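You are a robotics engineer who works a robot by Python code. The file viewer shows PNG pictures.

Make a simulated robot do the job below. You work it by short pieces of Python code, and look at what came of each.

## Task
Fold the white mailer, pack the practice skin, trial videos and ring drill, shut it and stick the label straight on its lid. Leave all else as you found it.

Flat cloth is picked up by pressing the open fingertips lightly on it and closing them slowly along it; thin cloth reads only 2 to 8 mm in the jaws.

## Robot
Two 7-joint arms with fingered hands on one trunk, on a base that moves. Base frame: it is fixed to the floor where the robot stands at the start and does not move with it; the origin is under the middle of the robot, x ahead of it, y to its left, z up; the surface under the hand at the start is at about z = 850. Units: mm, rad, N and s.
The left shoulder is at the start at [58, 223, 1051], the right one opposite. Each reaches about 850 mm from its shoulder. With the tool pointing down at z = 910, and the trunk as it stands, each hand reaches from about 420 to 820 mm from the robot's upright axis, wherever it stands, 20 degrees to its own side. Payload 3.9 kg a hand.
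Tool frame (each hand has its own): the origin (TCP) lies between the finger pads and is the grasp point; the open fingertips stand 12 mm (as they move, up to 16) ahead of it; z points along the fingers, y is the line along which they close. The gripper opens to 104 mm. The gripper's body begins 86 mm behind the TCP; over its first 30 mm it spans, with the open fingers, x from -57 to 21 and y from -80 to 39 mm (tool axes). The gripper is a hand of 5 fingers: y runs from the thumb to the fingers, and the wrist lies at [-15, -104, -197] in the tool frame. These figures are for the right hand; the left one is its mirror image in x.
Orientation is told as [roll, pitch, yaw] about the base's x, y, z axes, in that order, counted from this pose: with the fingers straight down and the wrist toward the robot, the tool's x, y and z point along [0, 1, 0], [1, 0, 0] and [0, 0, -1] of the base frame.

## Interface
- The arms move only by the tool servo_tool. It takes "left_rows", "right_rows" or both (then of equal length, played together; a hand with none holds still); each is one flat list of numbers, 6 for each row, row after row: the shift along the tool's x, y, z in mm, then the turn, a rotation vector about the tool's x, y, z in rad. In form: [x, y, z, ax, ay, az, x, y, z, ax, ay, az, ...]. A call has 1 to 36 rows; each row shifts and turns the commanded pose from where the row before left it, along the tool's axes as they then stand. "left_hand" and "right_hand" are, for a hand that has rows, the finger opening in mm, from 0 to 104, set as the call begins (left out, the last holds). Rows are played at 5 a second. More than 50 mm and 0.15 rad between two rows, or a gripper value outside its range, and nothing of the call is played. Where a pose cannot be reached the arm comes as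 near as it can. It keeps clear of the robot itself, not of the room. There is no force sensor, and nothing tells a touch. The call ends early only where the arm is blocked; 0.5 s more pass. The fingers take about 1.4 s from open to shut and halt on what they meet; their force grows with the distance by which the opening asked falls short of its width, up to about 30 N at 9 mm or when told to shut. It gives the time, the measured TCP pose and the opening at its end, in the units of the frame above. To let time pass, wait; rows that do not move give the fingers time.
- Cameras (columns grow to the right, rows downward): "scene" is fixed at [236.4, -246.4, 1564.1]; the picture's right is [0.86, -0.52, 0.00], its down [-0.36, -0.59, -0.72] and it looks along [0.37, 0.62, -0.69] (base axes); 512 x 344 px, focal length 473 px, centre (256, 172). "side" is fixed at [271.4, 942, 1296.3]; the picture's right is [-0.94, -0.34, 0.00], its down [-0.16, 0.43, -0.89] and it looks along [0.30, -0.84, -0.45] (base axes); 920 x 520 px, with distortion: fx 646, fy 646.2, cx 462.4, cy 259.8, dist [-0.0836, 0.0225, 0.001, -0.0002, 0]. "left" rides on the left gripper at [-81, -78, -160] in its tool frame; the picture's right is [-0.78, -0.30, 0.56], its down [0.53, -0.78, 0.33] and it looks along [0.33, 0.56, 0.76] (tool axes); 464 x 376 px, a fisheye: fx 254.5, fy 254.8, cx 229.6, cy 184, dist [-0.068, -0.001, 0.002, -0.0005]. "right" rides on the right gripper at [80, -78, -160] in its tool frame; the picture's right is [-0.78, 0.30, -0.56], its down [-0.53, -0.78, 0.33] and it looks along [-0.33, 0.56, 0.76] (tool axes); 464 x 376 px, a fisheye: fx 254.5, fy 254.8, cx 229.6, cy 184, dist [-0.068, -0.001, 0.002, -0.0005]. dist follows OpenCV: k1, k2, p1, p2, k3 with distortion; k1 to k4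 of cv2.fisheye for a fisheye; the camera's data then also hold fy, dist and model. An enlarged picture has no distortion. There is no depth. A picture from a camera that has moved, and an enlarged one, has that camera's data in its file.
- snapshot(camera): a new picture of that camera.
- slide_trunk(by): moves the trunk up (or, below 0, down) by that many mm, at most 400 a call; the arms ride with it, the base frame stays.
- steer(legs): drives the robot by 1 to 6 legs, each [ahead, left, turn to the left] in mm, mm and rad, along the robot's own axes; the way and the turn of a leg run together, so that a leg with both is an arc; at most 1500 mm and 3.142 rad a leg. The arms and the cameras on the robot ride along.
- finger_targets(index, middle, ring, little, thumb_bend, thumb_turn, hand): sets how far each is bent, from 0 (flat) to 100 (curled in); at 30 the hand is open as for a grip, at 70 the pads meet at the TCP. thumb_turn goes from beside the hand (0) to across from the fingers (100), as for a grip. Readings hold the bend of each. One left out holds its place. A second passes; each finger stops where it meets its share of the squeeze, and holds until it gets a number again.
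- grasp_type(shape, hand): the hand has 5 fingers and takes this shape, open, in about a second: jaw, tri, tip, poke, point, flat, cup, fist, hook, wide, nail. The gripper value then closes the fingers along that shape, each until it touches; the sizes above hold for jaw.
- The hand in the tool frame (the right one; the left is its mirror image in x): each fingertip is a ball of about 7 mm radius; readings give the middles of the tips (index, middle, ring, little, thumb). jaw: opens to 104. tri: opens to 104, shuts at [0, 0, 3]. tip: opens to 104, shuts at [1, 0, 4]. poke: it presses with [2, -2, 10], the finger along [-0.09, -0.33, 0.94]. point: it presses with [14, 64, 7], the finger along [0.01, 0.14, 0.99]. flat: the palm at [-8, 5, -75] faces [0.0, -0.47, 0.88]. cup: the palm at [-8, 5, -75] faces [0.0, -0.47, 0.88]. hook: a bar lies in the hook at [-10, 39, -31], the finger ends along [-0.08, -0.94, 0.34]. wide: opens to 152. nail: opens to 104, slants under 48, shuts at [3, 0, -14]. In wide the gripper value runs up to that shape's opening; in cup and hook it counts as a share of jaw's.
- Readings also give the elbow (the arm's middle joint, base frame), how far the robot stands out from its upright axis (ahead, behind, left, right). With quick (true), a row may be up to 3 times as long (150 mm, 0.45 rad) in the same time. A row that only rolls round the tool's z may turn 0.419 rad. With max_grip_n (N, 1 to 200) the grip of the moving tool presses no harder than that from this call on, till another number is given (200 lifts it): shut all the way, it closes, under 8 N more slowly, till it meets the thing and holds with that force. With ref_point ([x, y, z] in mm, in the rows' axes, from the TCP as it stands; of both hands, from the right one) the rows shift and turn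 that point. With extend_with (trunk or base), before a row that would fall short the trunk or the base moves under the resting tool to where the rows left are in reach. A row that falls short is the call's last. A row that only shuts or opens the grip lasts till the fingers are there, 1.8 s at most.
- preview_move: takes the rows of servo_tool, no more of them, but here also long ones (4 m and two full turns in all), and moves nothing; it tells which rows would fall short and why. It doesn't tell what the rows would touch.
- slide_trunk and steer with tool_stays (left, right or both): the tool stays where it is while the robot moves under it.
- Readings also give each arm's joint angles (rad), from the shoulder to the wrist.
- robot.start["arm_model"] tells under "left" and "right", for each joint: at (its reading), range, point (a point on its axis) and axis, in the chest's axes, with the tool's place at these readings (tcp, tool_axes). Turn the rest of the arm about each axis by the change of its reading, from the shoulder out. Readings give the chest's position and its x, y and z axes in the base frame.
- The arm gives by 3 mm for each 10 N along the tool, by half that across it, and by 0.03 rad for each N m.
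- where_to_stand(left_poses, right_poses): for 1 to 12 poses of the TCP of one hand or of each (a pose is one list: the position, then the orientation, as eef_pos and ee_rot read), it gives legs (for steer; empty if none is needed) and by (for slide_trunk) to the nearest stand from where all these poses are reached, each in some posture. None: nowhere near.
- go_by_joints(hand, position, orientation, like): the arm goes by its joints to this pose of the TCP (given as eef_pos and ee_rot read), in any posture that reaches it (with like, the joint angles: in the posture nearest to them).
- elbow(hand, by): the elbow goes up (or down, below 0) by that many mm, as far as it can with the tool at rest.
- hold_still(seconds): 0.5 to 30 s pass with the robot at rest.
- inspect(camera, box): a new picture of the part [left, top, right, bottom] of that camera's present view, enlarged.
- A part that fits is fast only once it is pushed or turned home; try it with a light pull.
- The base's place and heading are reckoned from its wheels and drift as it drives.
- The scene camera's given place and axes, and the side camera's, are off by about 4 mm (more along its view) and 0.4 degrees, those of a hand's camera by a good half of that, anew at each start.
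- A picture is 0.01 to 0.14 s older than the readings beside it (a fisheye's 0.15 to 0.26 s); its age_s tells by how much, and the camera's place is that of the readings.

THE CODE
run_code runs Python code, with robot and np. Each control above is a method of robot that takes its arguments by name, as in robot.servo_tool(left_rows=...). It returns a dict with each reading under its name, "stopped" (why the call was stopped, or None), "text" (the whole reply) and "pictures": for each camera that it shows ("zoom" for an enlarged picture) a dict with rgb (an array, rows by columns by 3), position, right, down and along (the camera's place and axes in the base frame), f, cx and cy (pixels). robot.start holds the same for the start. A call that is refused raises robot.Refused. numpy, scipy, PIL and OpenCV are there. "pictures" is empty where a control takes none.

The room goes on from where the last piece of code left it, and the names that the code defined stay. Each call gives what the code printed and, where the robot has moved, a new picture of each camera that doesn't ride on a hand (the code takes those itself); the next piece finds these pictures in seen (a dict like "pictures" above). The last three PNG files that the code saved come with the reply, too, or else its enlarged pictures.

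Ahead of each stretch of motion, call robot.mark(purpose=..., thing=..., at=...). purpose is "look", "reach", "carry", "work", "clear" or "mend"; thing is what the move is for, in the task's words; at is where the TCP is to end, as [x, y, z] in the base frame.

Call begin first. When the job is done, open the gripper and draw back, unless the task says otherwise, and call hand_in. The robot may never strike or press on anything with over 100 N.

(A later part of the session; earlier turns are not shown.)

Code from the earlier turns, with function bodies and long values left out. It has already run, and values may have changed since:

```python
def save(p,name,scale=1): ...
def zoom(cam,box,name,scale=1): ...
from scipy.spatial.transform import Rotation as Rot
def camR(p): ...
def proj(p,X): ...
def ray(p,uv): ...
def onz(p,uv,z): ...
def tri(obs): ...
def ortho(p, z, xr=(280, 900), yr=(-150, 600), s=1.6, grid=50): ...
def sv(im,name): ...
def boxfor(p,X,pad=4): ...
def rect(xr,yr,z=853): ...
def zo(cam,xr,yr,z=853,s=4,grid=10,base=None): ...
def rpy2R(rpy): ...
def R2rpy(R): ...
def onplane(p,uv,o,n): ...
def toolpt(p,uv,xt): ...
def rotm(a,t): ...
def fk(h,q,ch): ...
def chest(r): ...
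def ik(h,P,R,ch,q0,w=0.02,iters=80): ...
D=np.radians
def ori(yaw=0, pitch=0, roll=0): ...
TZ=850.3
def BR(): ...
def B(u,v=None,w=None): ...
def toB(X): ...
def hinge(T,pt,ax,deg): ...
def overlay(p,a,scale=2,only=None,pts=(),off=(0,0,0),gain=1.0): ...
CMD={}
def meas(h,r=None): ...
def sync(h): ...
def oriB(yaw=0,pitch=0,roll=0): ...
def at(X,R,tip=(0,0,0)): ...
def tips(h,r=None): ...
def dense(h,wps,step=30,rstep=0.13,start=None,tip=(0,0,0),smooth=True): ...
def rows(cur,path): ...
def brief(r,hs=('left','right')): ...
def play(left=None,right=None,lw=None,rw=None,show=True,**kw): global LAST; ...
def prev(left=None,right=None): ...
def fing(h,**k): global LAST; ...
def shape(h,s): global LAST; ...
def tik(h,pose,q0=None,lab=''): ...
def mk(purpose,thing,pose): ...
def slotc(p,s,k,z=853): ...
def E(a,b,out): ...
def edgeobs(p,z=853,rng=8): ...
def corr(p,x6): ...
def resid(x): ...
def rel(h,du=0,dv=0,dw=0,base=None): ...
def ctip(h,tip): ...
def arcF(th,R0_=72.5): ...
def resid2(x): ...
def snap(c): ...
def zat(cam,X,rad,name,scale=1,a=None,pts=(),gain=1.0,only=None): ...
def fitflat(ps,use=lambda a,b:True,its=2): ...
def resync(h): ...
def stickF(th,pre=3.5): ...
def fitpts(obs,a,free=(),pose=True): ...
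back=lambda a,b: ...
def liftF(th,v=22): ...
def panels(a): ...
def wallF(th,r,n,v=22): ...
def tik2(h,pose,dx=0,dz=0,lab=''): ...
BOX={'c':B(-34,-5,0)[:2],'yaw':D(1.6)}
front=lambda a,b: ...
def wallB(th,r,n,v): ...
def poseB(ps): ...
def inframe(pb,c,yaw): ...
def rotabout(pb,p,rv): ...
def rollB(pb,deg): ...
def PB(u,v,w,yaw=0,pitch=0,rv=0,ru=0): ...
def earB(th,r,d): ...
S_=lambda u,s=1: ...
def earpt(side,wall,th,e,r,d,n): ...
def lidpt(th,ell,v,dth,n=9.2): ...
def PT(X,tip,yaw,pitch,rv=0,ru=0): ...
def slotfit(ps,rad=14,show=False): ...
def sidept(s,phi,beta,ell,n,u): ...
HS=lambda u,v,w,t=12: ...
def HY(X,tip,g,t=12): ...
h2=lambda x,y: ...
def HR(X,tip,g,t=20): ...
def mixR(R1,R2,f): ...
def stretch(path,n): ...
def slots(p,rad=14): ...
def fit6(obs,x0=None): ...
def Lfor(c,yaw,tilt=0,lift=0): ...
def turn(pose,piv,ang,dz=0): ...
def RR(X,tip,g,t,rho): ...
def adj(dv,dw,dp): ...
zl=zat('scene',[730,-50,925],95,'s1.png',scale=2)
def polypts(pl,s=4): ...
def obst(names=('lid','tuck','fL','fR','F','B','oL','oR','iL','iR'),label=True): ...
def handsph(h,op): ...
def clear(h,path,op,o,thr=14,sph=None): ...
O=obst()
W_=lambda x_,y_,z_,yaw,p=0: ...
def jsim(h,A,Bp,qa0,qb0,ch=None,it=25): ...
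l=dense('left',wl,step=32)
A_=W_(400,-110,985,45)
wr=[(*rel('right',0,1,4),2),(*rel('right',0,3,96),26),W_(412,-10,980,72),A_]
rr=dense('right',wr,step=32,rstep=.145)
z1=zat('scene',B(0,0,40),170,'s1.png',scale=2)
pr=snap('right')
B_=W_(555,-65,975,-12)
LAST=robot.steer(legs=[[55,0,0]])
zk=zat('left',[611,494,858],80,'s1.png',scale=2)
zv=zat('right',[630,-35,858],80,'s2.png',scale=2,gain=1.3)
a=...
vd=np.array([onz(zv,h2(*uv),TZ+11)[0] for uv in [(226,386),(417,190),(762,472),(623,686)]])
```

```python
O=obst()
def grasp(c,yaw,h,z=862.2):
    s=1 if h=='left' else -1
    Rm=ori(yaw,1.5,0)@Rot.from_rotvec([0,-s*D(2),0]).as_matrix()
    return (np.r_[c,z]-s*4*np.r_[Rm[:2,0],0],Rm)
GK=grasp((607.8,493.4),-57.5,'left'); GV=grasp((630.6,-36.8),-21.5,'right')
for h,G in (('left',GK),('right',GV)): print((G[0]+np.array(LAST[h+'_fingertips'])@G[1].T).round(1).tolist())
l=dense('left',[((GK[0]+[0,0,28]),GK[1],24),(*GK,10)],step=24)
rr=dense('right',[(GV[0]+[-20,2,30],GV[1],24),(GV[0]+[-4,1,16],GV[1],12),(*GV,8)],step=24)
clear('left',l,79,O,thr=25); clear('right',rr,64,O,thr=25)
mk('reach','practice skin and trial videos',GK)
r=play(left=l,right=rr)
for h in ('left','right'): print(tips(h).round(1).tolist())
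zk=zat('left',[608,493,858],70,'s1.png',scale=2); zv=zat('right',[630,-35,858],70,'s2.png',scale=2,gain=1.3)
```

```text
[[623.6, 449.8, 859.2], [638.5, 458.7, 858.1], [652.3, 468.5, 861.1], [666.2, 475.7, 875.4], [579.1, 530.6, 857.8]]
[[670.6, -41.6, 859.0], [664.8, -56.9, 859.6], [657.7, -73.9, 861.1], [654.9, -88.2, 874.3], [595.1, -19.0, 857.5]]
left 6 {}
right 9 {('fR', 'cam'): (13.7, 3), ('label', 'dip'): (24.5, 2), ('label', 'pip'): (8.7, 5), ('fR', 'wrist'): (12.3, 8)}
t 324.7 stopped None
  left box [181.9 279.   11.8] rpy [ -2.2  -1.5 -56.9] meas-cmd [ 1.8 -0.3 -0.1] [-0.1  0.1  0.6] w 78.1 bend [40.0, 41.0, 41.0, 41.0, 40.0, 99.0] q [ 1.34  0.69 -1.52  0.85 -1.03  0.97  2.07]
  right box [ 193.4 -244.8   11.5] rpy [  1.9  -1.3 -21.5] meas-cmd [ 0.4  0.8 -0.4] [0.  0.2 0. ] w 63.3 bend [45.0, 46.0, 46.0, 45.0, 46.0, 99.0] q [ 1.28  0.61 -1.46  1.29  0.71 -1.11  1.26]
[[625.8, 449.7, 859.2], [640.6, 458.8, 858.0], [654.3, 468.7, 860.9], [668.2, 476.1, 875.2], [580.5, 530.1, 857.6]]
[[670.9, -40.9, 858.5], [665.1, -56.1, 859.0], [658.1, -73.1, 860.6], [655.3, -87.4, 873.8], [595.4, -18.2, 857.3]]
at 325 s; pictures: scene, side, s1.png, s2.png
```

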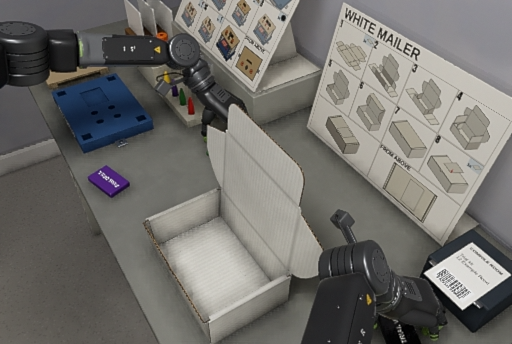

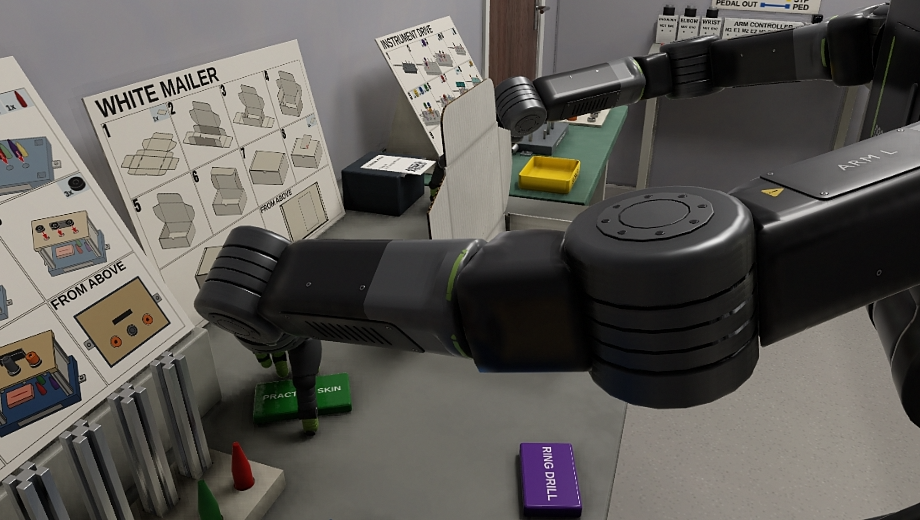

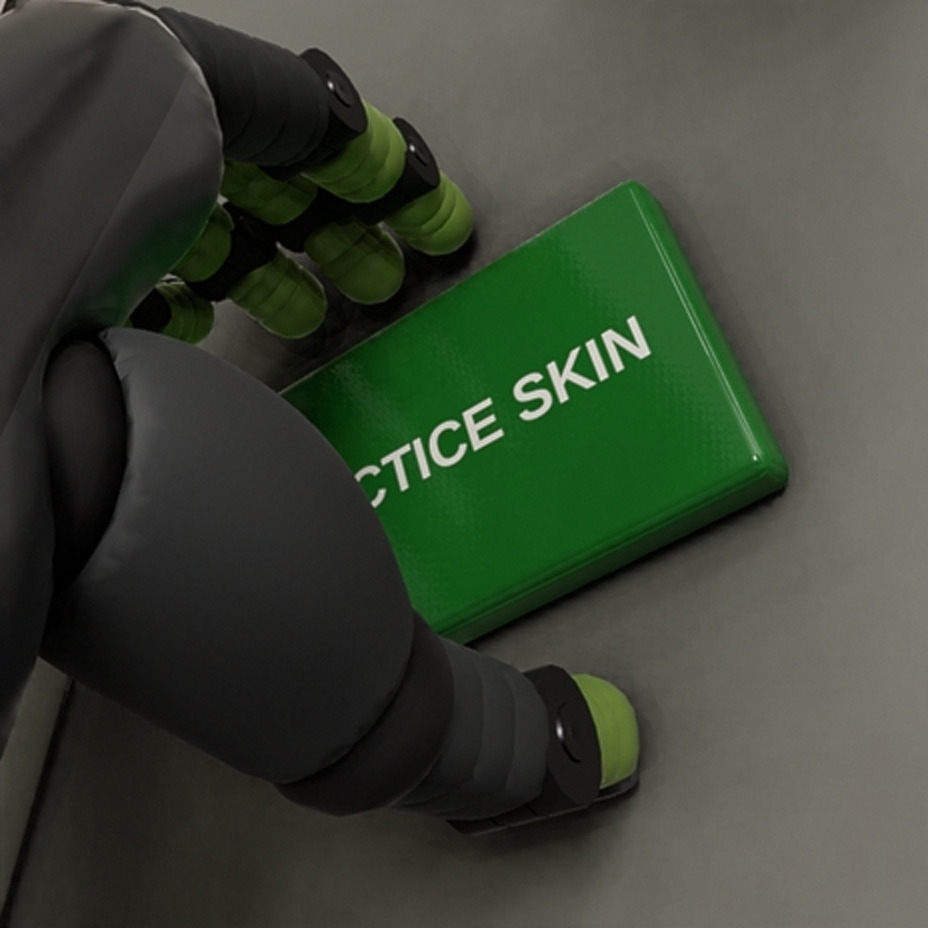

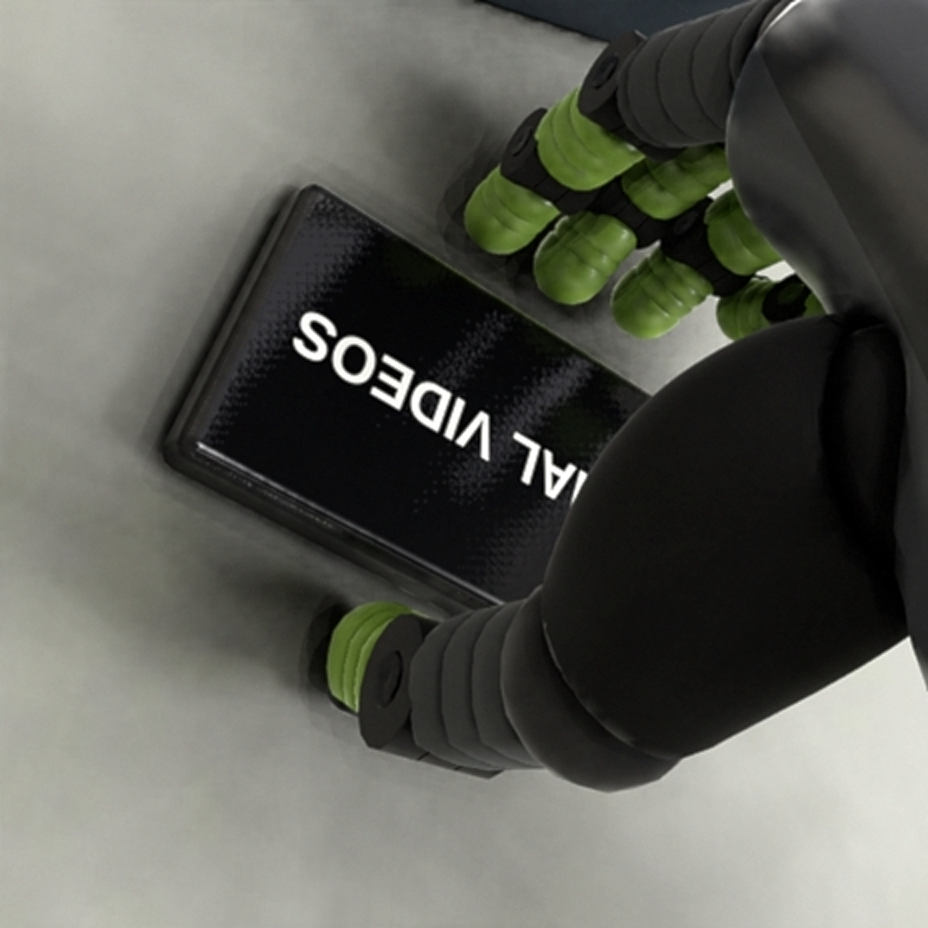

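```python
mk('reach','practice skin and trial videos',GK)
r=play(left=[rel('left',0,0,.6)],right=[rel('right',0,0,.8)],lw=0,rw=0,max_grip_n=16)
for h in ('left','right'): print(tips(h).round(1).tolist())
up=lambda h,d:(CMD[h][0]+d,CMD[h][1])
mk('carry','practice skin',up('left',[0,0,30]))
r=play(left=dense('left',[up('left',[0,0,30])],step=8),right=dense('right',[up('right',[-9,-6,30])],step=8))
zk=zat('left',CMD['left'][0],70,'s1.png',scale=1); zv=zat('right',CMD['right'][0],70,'s2.png',scale=1,gain=1.3)
```

```text
t 326.5 stopped None
  left box [182.  279.3  12. ] rpy [ -2.2  -1.5 -56.9] meas-cmd [ 1.9 -0.  -0.5] [-0.1  0.1  0.6] w 48.7 bend [53.0, 54.0, 54.0, 58.0, 50.0, 100.0] q [ 1.34  0.69 -1.52  0.85 -1.03  0.98  2.07]
  right box [ 194.2 -245.1   12.9] rpy [  1.9  -1.3 -21.5] meas-cmd [1.3 0.4 0.2] [0.  0.2 0. ] w 45.0 bend [53.0, 53.0, 54.0, 45.0, 55.0, 100.0] q [ 1.28  0.61 -1.46  1.29  0.71 -1.11  1.26]
[[617.0, 463.3, 859.1], [632.2, 473.4, 858.4], [644.6, 482.8, 861.6], [655.5, 492.2, 873.9], [585.3, 522.8, 858.3]]
[[662.3, -37.4, 860.6], [656.8, -53.4, 859.9], [650.8, -68.1, 862.7], [656.2, -87.7, 875.2], [603.4, -20.5, 859.0]]
t 328.6 stopped None
  left box [181.1 278.8  41.9] rpy [ -2.2  -1.8 -56.9] meas-cmd [ 1.  -0.6 -0.6] [-0.4  0.   0.6] w 47.6 bend [54.0, 54.0, 54.0, 59.0, 52.0, 100.0] q [ 1.39  0.73 -1.52  0.92 -1.05  1.    2.13]
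  right box [ 183.2 -252.    42.9] rpy [  1.9  -1.4 -21.5] meas-cmd [-0.6 -0.7  0.2] [-0.   0.1  0. ] w 45.1 bend [53.0, 53.0, 53.0, 45.0, 53.0, 100.0] q [ 1.31  0.67 -1.44  1.39  0.74 -1.18  1.25]
at 329 s; pictures: scene, side, s1.png, s2.png
```

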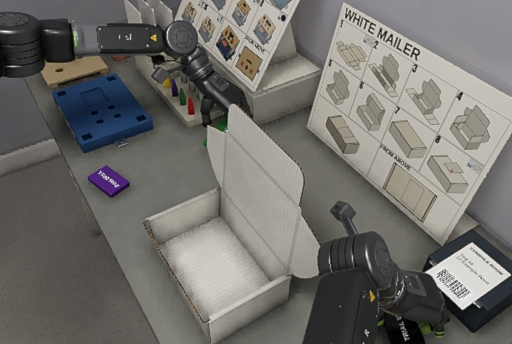

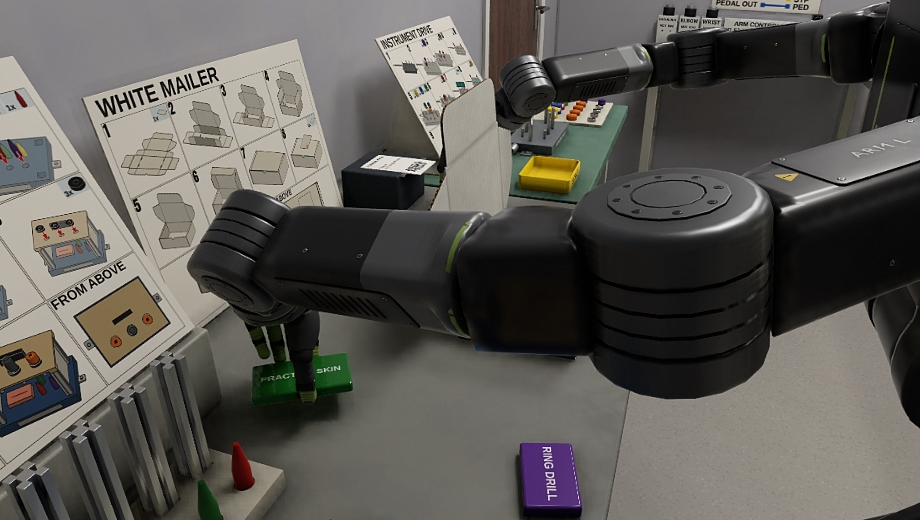

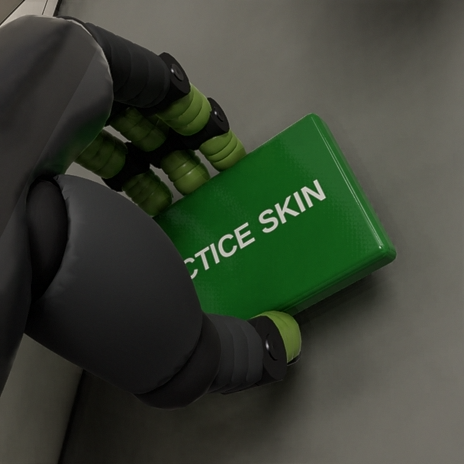

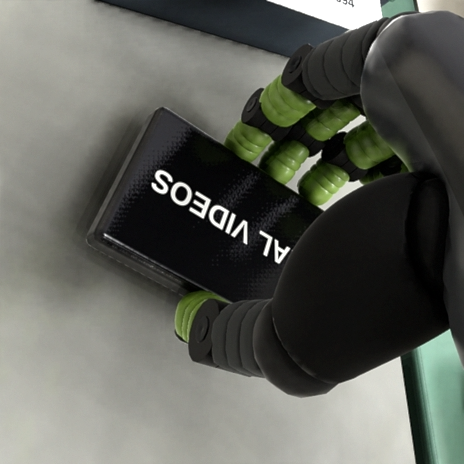

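```python
def place(u,v,w,h):
    yaw=(-90 if h=='left' else 90)+np.degrees(BOX['yaw']); Rm=grasp((0,0),yaw,h)[1]; return (B(u,v,w),Rm)
def Wg(x_,y_,z_,yaw,h): return (np.array([x_,y_,z_],float),grasp((0,0),yaw,h)[1])
def withitem(h,op,L=98):
    C,r_,nm=handsph(h,op); s=1 if h=='left' else -1
    E=np.array([(s*4+i*(L/2-6),j*(op/2-6),6) for i in (-1,0,1) for j in (-1,1)])
    return np.vstack([C,E]),np.r_[r_,[7]*6],nm+['item']*6
PL=place(0,44,15.2,'left')
wl=[Wg(560,497,950,-62,'left'),Wg(455,462,972,-74,'left'),Wg(426,345,965,-86,'left'),(*place(0,44,98,'left'),30),(*place(0,44,32,'left'),22),(*PL,7)]
l=dense('left',wl,step=34)
wr=[Wg(598,-72,925,-14,'right'),Wg(545,-105,965,10,'right'),Wg(450,-85,975,55,'right'),Wg(425,-10,970,86,'right')]
rr=dense('right',wr,step=24,rstep=.12)
clear('left',l,54,O,thr=22,sph=withitem('left',54)); clear('right',rr,50,O,thr=22,sph=withitem('right',50,89))
r0=prev(l,rr)
```

```text
left 21 {('fL', 'pip'): (4.7, 8), ('fL', 'mcp'): (16.5, 9), ('iL', 'item'): (20.9, 12), ('iL', 'thumb'): (6.6, 20), ('oL', 'thumb'): (12.0, 20), ('fL', 'wrist'): (11.3, 20), ('B', 'item'): (17.4, 20)}
right 19 {('fR', 'cam'): (20.7, 0)}
every row is in reach
left fingertips at the last pose, as now bent (base frame): [[428.0, 220.0, 864.0], [445.0, 221.0, 863.0], [462.0, 221.0, 866.0], [476.0, 226.0, 878.0], [432.0, 285.0, 862.0]]
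right fingertips at the last pose, as now bent (base frame): [[421.0, 20.0, 966.0], [437.0, 18.0, 966.0], [455.0, 17.0, 968.0], [470.0, 29.0, 981.0], [423.0, -42.0, 966.0]]
at 329 s; pictures: scene, side
```

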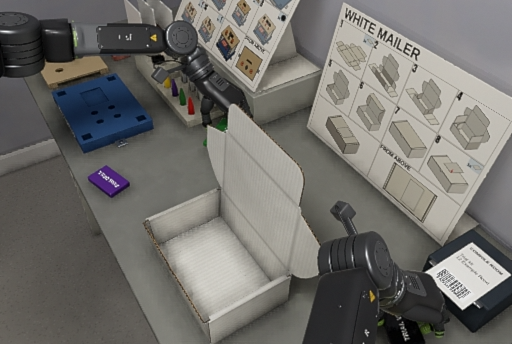

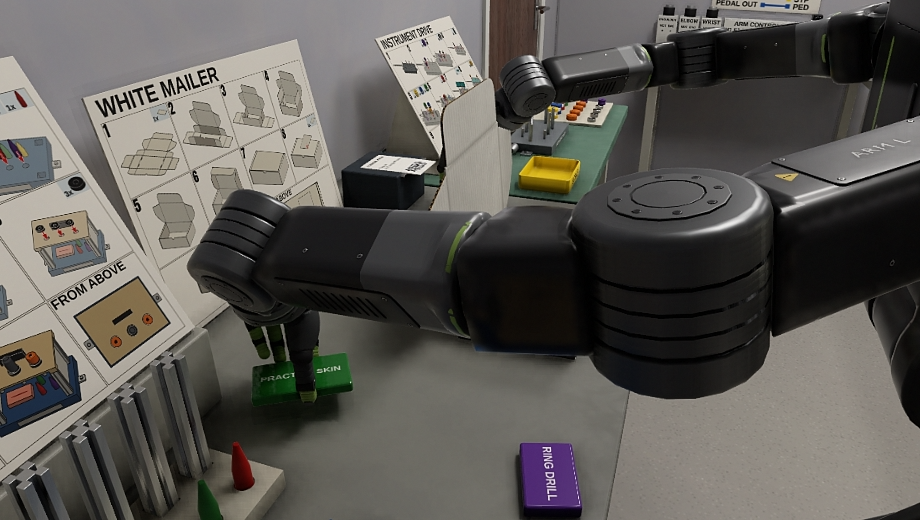

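```python
PL=place(-3,44,15.2,'left')
wl=[Wg(550,500,950,-62,'left'),Wg(432,470,972,-76,'left'),Wg(412,350,965,-86,'left'),(*place(-3,44,98,'left'),30),(*place(-3,44,32,'left'),22),(*PL,7)]
l=dense('left',wl,step=34); clear('left',l,54,O,thr=22,sph=withitem('left',54))
mk('carry','practice skin',PL)
r=play(left=l,right=rr)
z1=zat('scene',B(0,0,40),170,'s1.png',scale=2); zk=zat('left',CMD['left'][0],90,'s2.png',scale=1)
zd=zat('side',[341,516,860],70,'s3.png',scale=1); zd2=zat('scene',[341,516,860],70,None)
```

```text
left 21 {('iL', 'item'): (20.3, 12), ('iL', 'thumb'): (6.6, 19), ('oL', 'thumb'): (12.1, 20), ('fL', 'wrist'): (14.1, 20), ('B', 'item'): (20.3, 20)}
t 334.0 stopped None
  left box [-1.2 41.1 16. ] rpy [ -2.1  -2.  -87.7] meas-cmd [ 1.8 -2.9  0.8] [-0.5  0.   0.7] w 47.3 bend [54.0, 54.0, 54.0, 59.0, 52.0, 100.0] q [ 1.37  0.62 -1.66  1.64 -1.32  0.81  2.45]
  right box [ -13.6 -217.1  118.7] rpy [ 2.2 -1.6 85.6] meas-cmd [-0.3 -0.4 -1. ] [ 0.1  0.2 -0.4] w 44.6 bend [53.0, 53.0, 53.0, 45.0, 54.0, 100.0] q [ 1.34  1.05 -1.31  1.73  1.99 -1.22 -0.91]
at 334 s; pictures: scene, side, s1.png, s2.png, s3.png
```

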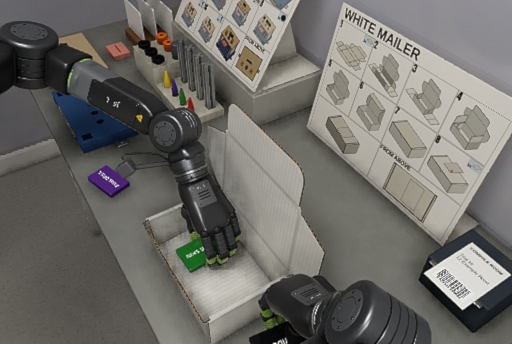

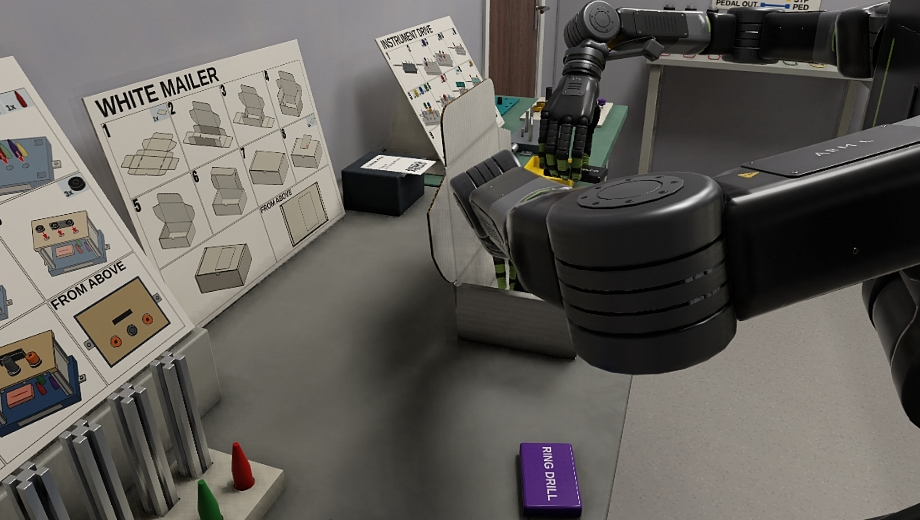

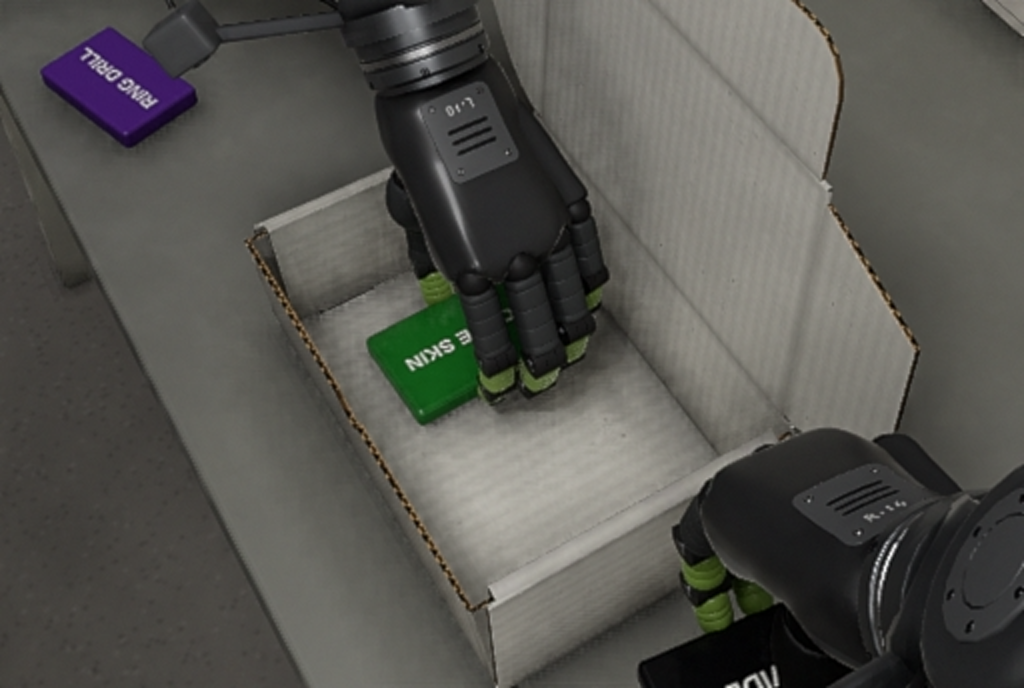

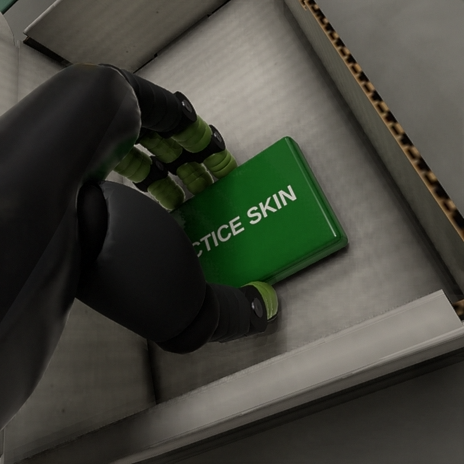

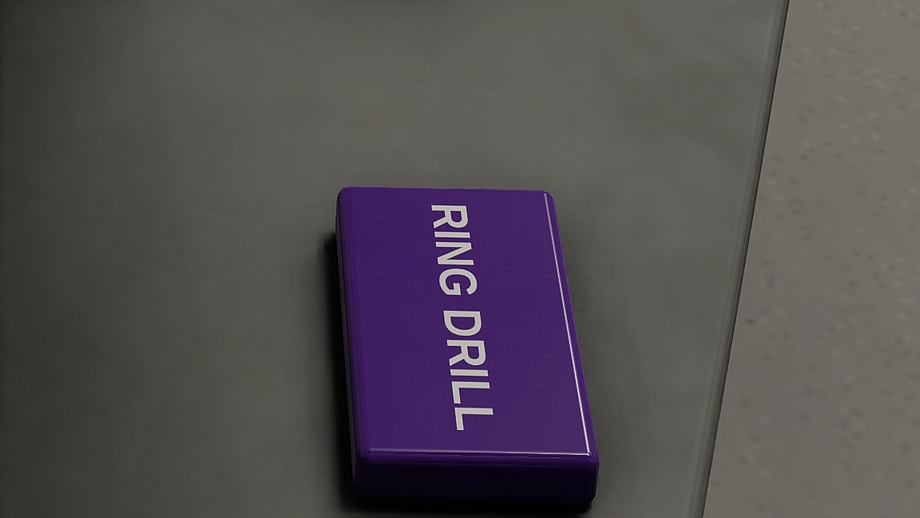

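```python
pairs=[((338,188),(197,97)),((552,191),(128,137)),((597,458),(42,70)),((355,452),(112,27))]
T4=[tri([(zd,p),(z1,h2(*q))]) for p,q in pairs]; print(T4)
print([onz(zd,uv,TZ)[0].round(1) for uv in [(357,499),(594,505)]])
dd=np.array([onz(zd,p,TZ+14)[0] for p,q in pairs]); print(dd.round(1),dd.mean(0).round(1))
ax=dd[3]-dd[0]+dd[2]-dd[1]; YD=np.degrees(np.arctan2(ax[1],ax[0]))-180; print(YD,np.linalg.norm(ax)/2)
GD=grasp(dd.mean(0)[:2],YD,'left',z=863)
mk('clear','practice skin',rel('left',0,0,90))
r=play(left=[rel('left',0,0,-1),rel('left',0,0,-1)]+dense('left',[(*rel('left',0,0,14),7),rel('left',0,2,90)],step=27),lw=64,show=False)
PRv=place(-1,-44,15,'right')
rr=dense('right',[Wg(428,90,962,90,'right'),(*place(-1,-44,98,'right'),28),(*place(-1,-44,32,'right'),22),(*PRv,7)],step=30)
l=dense('left',[Wg(395,370,965,-82,'left'),(GD[0]+[4,-10,75],GD[1]),(GD[0]+[0,0,35],GD[1],20)],step=34)
clear('left',l,104,O,thr=22); clear('right',rr,50,O,thr=22,sph=withitem('right',50,89))
r0=prev(l,rr)
if 'every row' in r0['text']:
    mk('carry','trial videos',PRv)
    r=play(left=l,right=rr,lw=104)
    z1=zat('scene',B(0,0,40),170,'s1.png',scale=2); zk=zat('left',dd.mean(0),75,'s2.png',scale=2); zv=zat('right',CMD['right'][0],90,'s3.png',scale=1)
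```

```text
[(array([376.05, 484.18, 859.41]), [1.1, 1.1]), (array([330.7 , 470.85, 862.16]), [0.6, 0.6]), (array([306.25, 545.07, 863.5 ]), [0.1, 0.1]), (array([352.34, 560.17, 863.09]), [0.4, 0.4])]
[array([351.7, 560.4, 850.3]), array([305.6, 545.2, 850.3])]
[[376.  489.1 864.3]
 [329.8 473.3 864.3]
 [306.1 545.8 864.3]
 [352.5 561.2 864.3]] [341.1 517.3 864.3]
-71.911638786392 76.0753909576653
left 12 {}
right 13 {('oR', 'item'): (20.5, 4), ('iR', 'item'): (19.4, 4), ('oR', 'thumb'): (12.9, 12), ('iR', 'thumb'): (7.4, 11), ('fR', 'wrist'): (19.2, 12)}
every row is in reach
left fingertips at the last pose, as now bent (base frame): [[344.0, 474.0, 895.0], [360.0, 479.0, 894.0], [376.0, 484.0, 897.0], [390.0, 487.0, 909.0], [324.0, 550.0, 893.0]]
right fingertips at the last pose, as now bent (base frame): [[426.0, 192.0, 861.0], [443.0, 193.0, 861.0], [460.0, 193.0, 863.0], [474.0, 206.0, 876.0], [434.0, 131.0, 861.0]]
t 340.4 stopped None
  left box [-87.  307.9  46.3] rpy [ -2.   -1.7 -71.7] meas-cmd [-0.8 -3.8 -1.4] [-0.2 -0.   0.2] w 98.3 bend [31.0, 30.0, 30.0, 30.0, 34.0, 97.0] q [ 1.34  1.47 -1.62  1.99 -1.13  0.87  2.16]
  right box [ -1.1 -42.4  14.3] rpy [ 1.9 -1.4 91.8] meas-cmd [-0.1  1.6 -0.7] [-0.1 -0.1  0.2] w 44.4 bend [53.0, 53.0, 53.0, 45.0, 54.0, 100.0] q [ 1.25  0.61 -1.47  1.59  1.76 -0.97 -0.78]
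at 340 s; pictures: scene, side, s1.png, s2.png, s3.png
```

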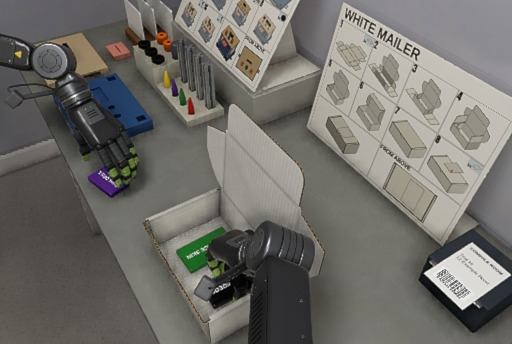

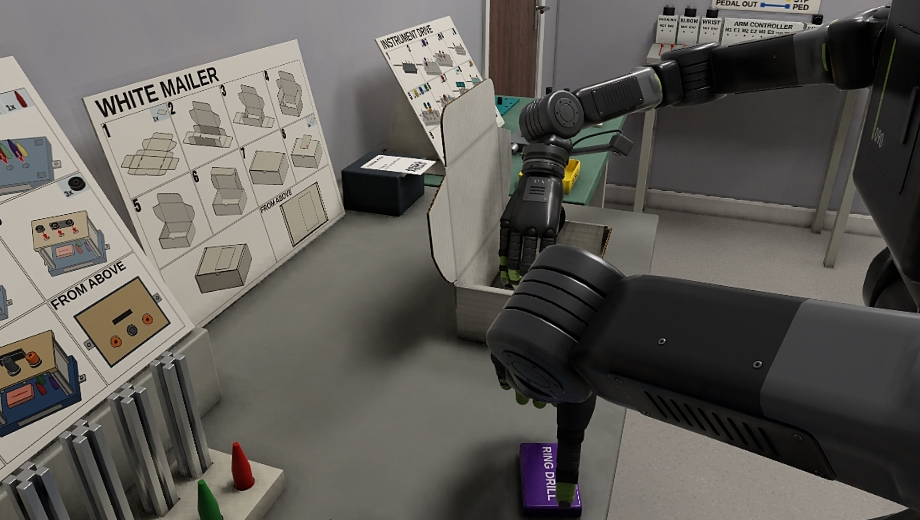

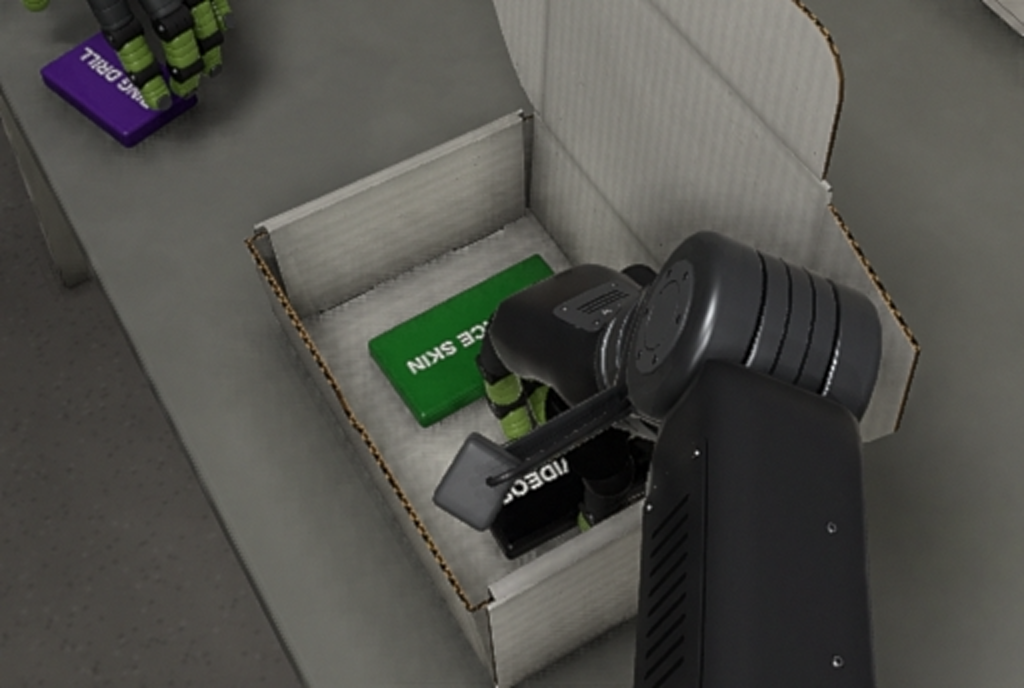

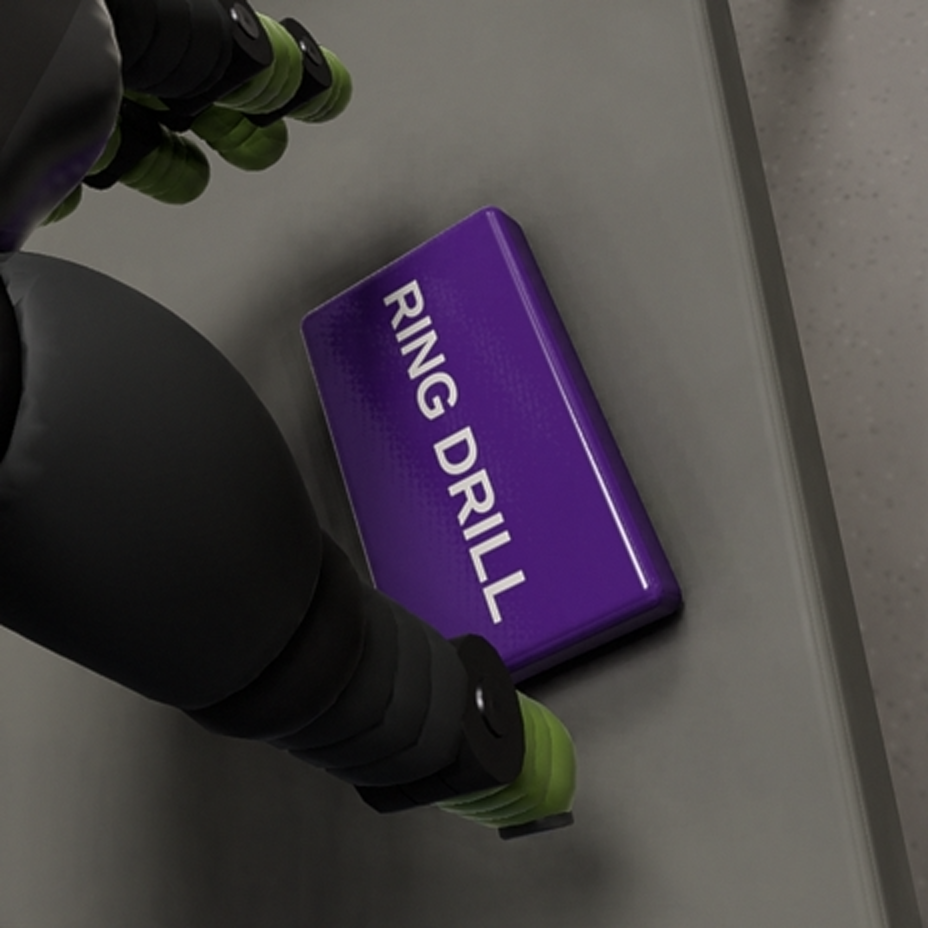

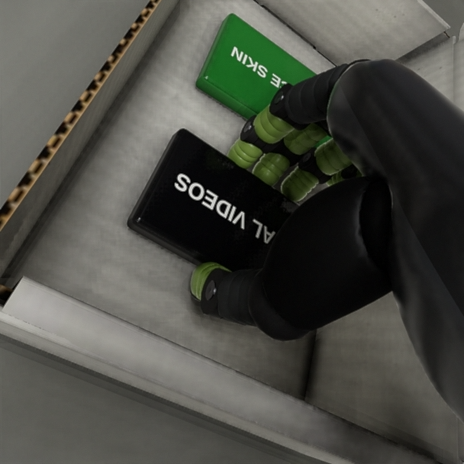

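```python
dd=np.array([onz(zk,h2(*uv),TZ+13)[0] for uv in [(302,322),(494,205),(670,598)]]); cD=(dd[0]+dd[2])/2; print(dd.round(1),cD.round(1),np.degrees(np.arctan2(*(dd[1]-dd[2])[1::-1])))
bias=meas('left')[0]-CMD['left'][0]
GD=grasp(cD[:2],YD,'left',z=862.8); GD=(GD[0]-bias*[1,1,.6]-3*GD[1][:,0],GD[1])
l=dense('left',[GD],step=9)
rr=[rel('right',0,0,0),rel('right',0,0,0)]+dense('right',[(*rel('right',0,0,14),7),rel('right',0,0,95)],step=27)
mk('reach','ring drill',GD)
r=play(left=l,right=rr,rw=60); print(tips('left').round(1))
r=play(left=[CMD['left']],lw=0,max_grip_n=16); print(tips('left').round(1))
zk=zat('left',cD,75,'s2.png',scale=1); zv=zat('right',B(0,0,10),110,'s3.png',scale=2)
```

```text
[[375.7 488.1 863.3]
 [330.4 472.8 863.3]
 [305.  546.5 863.3]] [340.3 517.3 863.3] -70.95028752558561
t 342.8 stopped None
  left box [-89.4 311.1  13.7] rpy [ -2.2  -1.7 -71.7] meas-cmd [-0.4 -3.5  0.3] [-0.2  0.1  0.2] w 98.3 bend [31.0, 30.0, 30.0, 30.0, 34.0, 97.0] q [ 1.27  1.45 -1.66  1.95 -1.13  0.79  2.08]
  right box [ -0.3 -44.3 111.2] rpy [ 1.9 -1.5 91.7] meas-cmd [ 0.7 -0.3  1.2] [ 0.1 -0.1  0.1] w 60.4 bend [47.0, 47.0, 47.0, 47.0, 47.0, 99.0] q [ 1.4   0.64 -1.4   1.67  1.84 -1.1  -0.66]
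[[347.4 458.4 862.5]
 [362.8 463.1 861.4]
 [379.  468.3 864.8]
 [393.6 475.7 882.5]
 [315.3 570.7 860.4]]
t 344.2 stopped None
  left box [-89.5 311.1  13.5] rpy [ -2.2  -1.7 -71.7] meas-cmd [-0.5 -3.5  0.1] [-0.2  0.1  0.2] w 74.1 bend [39.0, 39.0, 40.0, 43.0, 44.0, 98.0] q [ 1.27  1.45 -1.66  1.95 -1.13  0.79  2.08]
[[342.4 468.8 861.5]
 [359.4 474.3 860.6]
 [375.4 479.8 864.3]
 [389.1 488.2 876.7]
 [319.2 556.  860.1]]
at 344 s; pictures: scene, side, s2.png, s3.png
```

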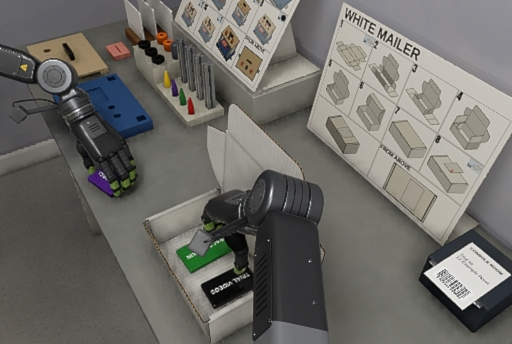

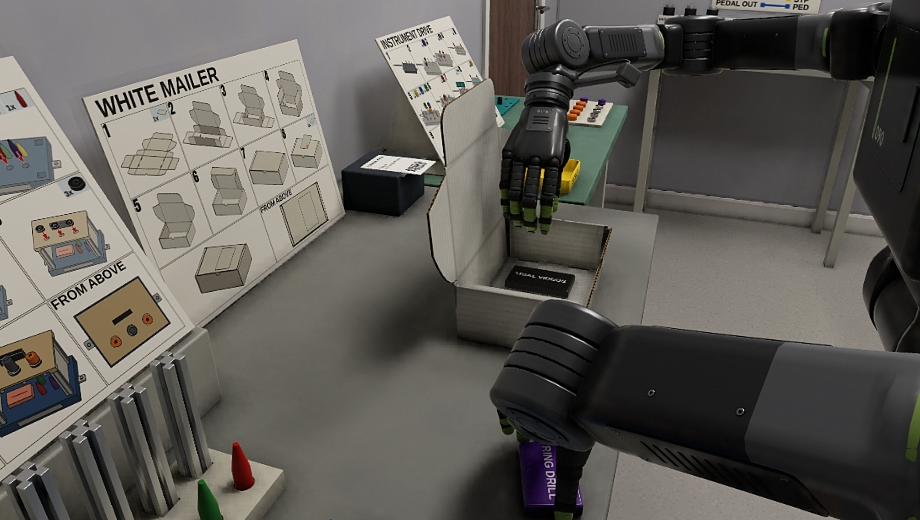

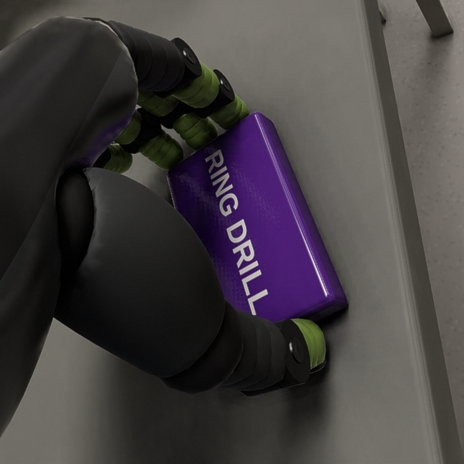

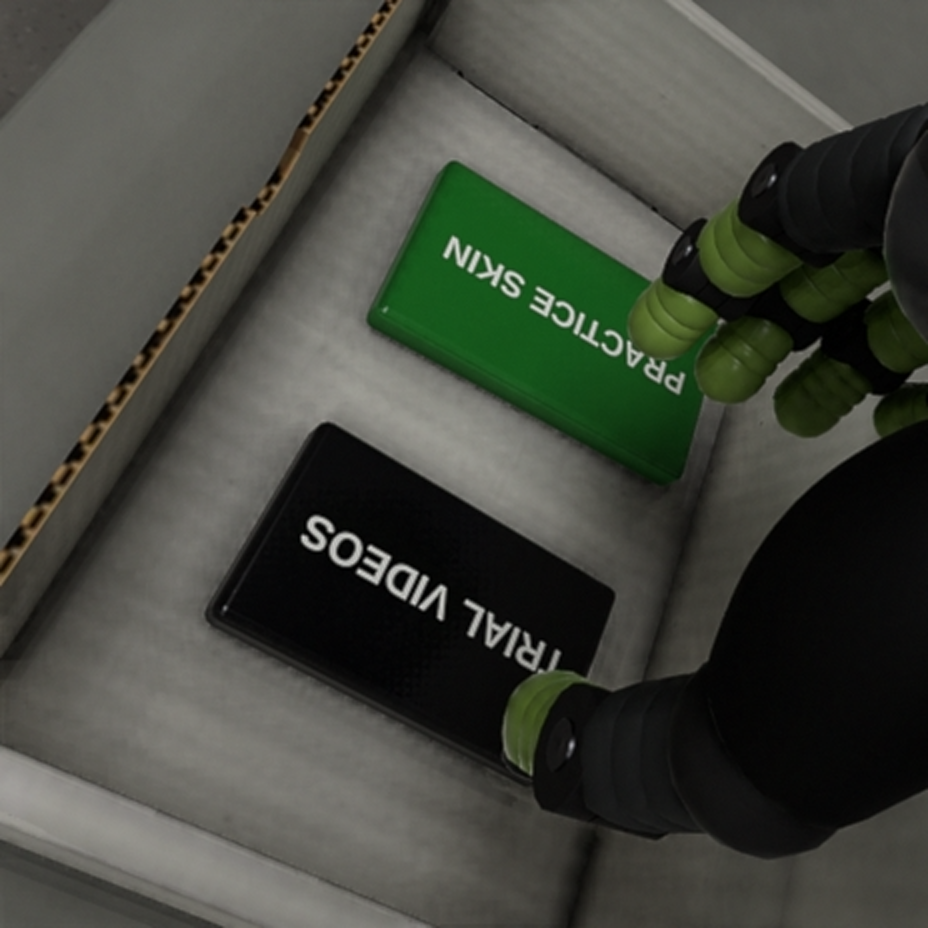

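```python
print('skin',[toB(onz(zv,h2(*uv),TZ+14.5)[0]).round(0) for uv in [(455,160),(370,314),(682,470)]]); print('vid',[toB(onz(zv,h2(*uv),TZ+13.5)[0]).round(0) for uv in [(325,422),(212,606),(616,595)]])
PD=place(0,1,28.2,'left')
wl=[((CMD['left'][0]+[2,-4,30]),CMD['left'][1],10),Wg(385,420,962,-78,'left'),Wg(412,300,965,-86,'left'),(*place(0,1,100,'left'),30),(*place(0,1,44,'left'),22),(*PD,7)]
l=dense('left',wl,step=34); clear('left',l,78,O,thr=22)
RC=HR((-5,-205,180),(0,0,0),0,15); R2=CMD['right'][1]
rr=dense('right',[(B(-20,-150,135),mixR(R2,RC[1],.3)),(B(-25,-215,165),mixR(R2,RC[1],.75)),RC],step=25,rstep=.12); clear('right',rr,60,O,thr=22)
r0=prev(l,rr)
if 'every row' in r0['text']:
    mk('carry','ring drill',PD)
    r=play(left=l,right=rr)
    z1=zat('scene',B(0,0,40),170,'s1.png',scale=2); zk=zat('left',CMD['left'][0],90,'s2.png',scale=1)
```

```text
skin [array([-44.,  70.,  14.]), array([-44.,  14.,  14.]), array([55., 22., 14.])]
vid [array([-40., -17.,  14.]), array([-43., -65.,  14.]), array([ 48., -19.,  14.])]
left 22 {('tuck', 'wrist'): (19.0, 21), ('lid', 'wrist'): (18.9, 21), ('fL', 'wrist'): (18.6, 21)}
right 17 {}
every row is in reach
left fingertips at the last pose, as now bent (base frame): [[430.0, 158.0, 877.0], [447.0, 159.0, 877.0], [464.0, 159.0, 880.0], [480.0, 163.0, 893.0], [432.0, 248.0, 875.0]]
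right fingertips at the last pose, as now bent (base frame): [[470.0, 8.0, 1034.0], [470.0, 4.0, 1018.0], [470.0, -4.0, 1002.0], [473.0, -20.0, 991.0], [395.0, 4.0, 1029.0]]
t 349.6 stopped None
  left box [ 2.  -3.7 29.8] rpy [ -2.1  -1.9 -87.9] meas-cmd [ 2.  -4.7  1.6] [-0.4  0.1  0.4] w 73.2 bend [39.0, 39.0, 39.0, 43.0, 45.0, 99.0] q [ 1.4   0.51 -1.66  1.59 -1.34  0.81  2.53]
  right box [  -4.9 -204.9  179.2] rpy [75.   0.1  1.5] meas-cmd [ 0.1  0.1 -0.8] [-0.   0.1 -0.1] w 60.4 bend [47.0, 47.0, 47.0, 47.0, 47.0, 99.0] q [ 0.66  1.36 -0.93  1.94  2.79 -0.38 -0.15]
at 350 s; pictures: scene, side, s1.png, s2.png
```

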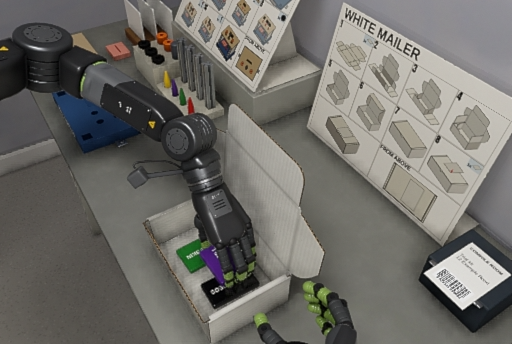

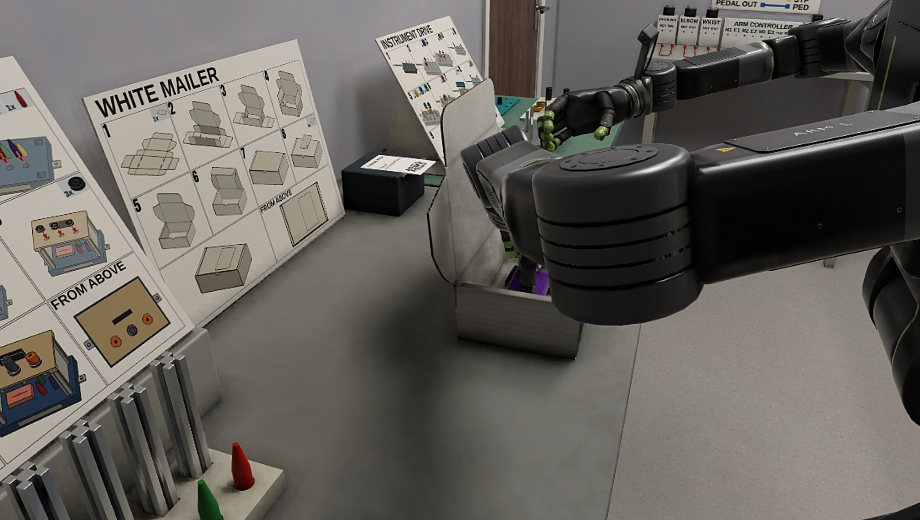

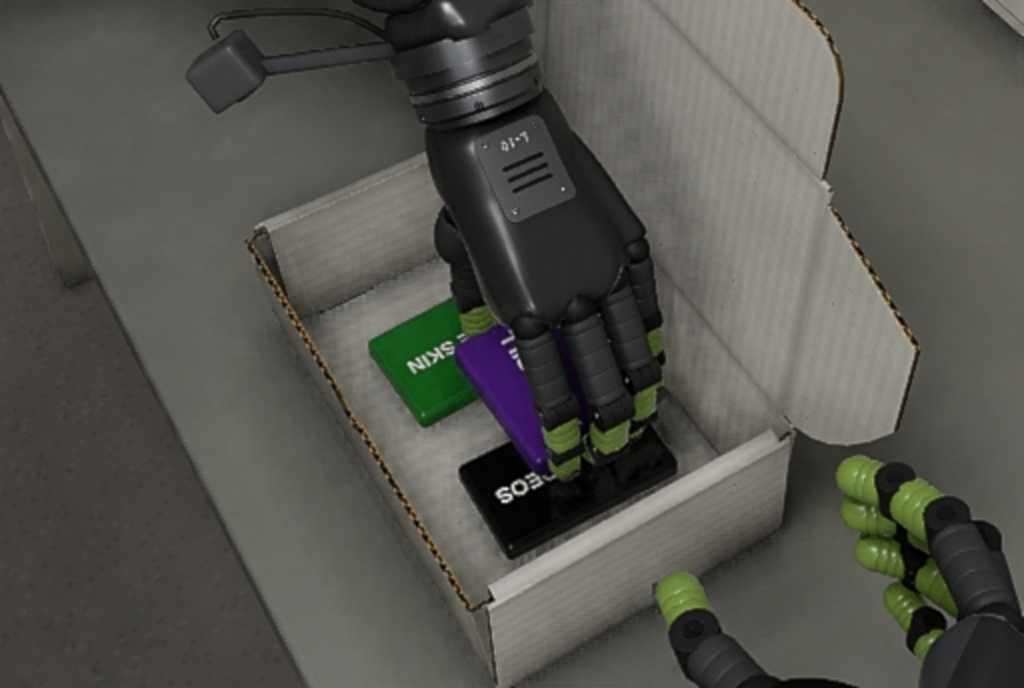

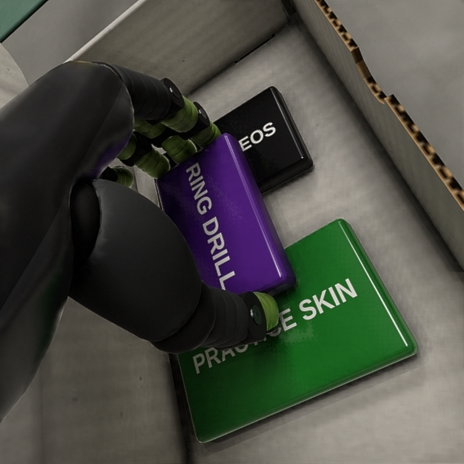

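```python
mk('clear','ring drill',rel('left',0,0,80))
r=play(left=[rel('left',0,0,-2)],show=False)
LC=HY((-5,210,180),(0,0,0),0,15); R1=CMD['left'][1]
l=[CMD['left']]+dense('left',[(*rel('left',0,0,14),7),rel('left',-6,5,78),(B(-22,150,135),mixR(R1,LC[1],.3)),(B(-25,220,165),mixR(R1,LC[1],.75)),LC],step=30,rstep=.14); clear('left',l,92,O,thr=22)
r0=prev(left=l)
if 'every row' in r0['text']:
    mk('reach','white mailer: lid flaps',LC)
    r=play(left=l,lw=92)
    shape('left','flat'); shape('right','flat'); brief(LAST)
    print(toB(tips('left')).round(1)); print(toB(tips('right')).round(1))
    z1=zat('scene',B(0,0,90),230,'s1.png',scale=2,a=a); pl=snap('left'); pr=snap('right'); sv(np.hstack([overlay(pl,a,2),overlay(pr,a,2)]),'s2.png')
```

```text
left 22 {('lid', 'wrist'): (18.6, 0), ('tuck', 'wrist'): (19.0, 0), ('fL', 'wrist'): (18.1, 0), ('fL', 'pip'): (12.2, 11), ('fL', 'dip'): (13.2, 12)}
every row is in reach
left fingertips at the last pose, as now bent (base frame): [[469.0, 411.0, 1035.0], [469.0, 416.0, 1019.0], [469.0, 424.0, 1004.0], [465.0, 440.0, 992.0], [380.0, 410.0, 1030.0]]
t 357.1 stopped None
  left box [ -5.1 209.6 179.7] rpy [-75.2   0.2   2.3] meas-cmd [-0.1 -0.4 -0.3] [-0.2  0.2  0.7] w 91.6 bend [35.0, 35.0, 35.0, 34.0, 34.0, 98.0] q [ 0.96  1.44 -1.31  2.03  0.07  0.26  2.62]
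left [0.0, 4.0, 2.0, 8.0, 34.0, 15.0] [[-12.0, 96.0, -24.3], [10.6, 101.1, -14.2], [31.7, 93.7, -20.4], [52.7, 69.6, -30.2], [-47.5, 51.8, -44.7]] None
right [3.0, 2.0, 7.0, 4.0, 33.0, 13.0] [[11.1, 92.8, -20.0], [-11.0, 104.2, -17.3], [-32.1, 89.9, -17.1], [-53.2, 73.2, -32.8], [46.6, 52.8, -46.5]] None
t 358.9 stopped None
  left box [ -5.  209.8 179.6] rpy [-75.1   0.2   2.3] meas-cmd [-0.  -0.2 -0.4] [-0.1  0.2  0.7] w 96.0 bend [0.0, 0.0, 2.0, 4.0, 32.0, 0.0] q [ 0.96  1.44 -1.31  2.03  0.07  0.26  2.62]
  right box [  -6.6 -203.6  181. ] rpy [74.9  0.1  1.5] meas-cmd [-1.6  1.4  1. ] [-0.1  0.1 -0.1] w 0.0 bend [3.0, 2.0, 7.0, 4.0, 33.0, 13.0] q [ 0.66  1.36 -0.93  1.94  2.79 -0.38 -0.16]
[[ 91.2 231.8 197.4]
 [101.  232.4 173.8]
 [ 88.2 238.8 153.9]
 [ 66.  256.1 134.6]
 [ 50.2 245.1 231.5]]
[[  86.2 -220.2  196.8]
 [  97.6 -223.3  174.8]
 [  83.3 -228.6  154.4]
 [  66.5 -249.3  138.1]
 [  46.3 -236.5  238.1]]
at 359 s; pictures: scene, side, s1.png, s2.png
```

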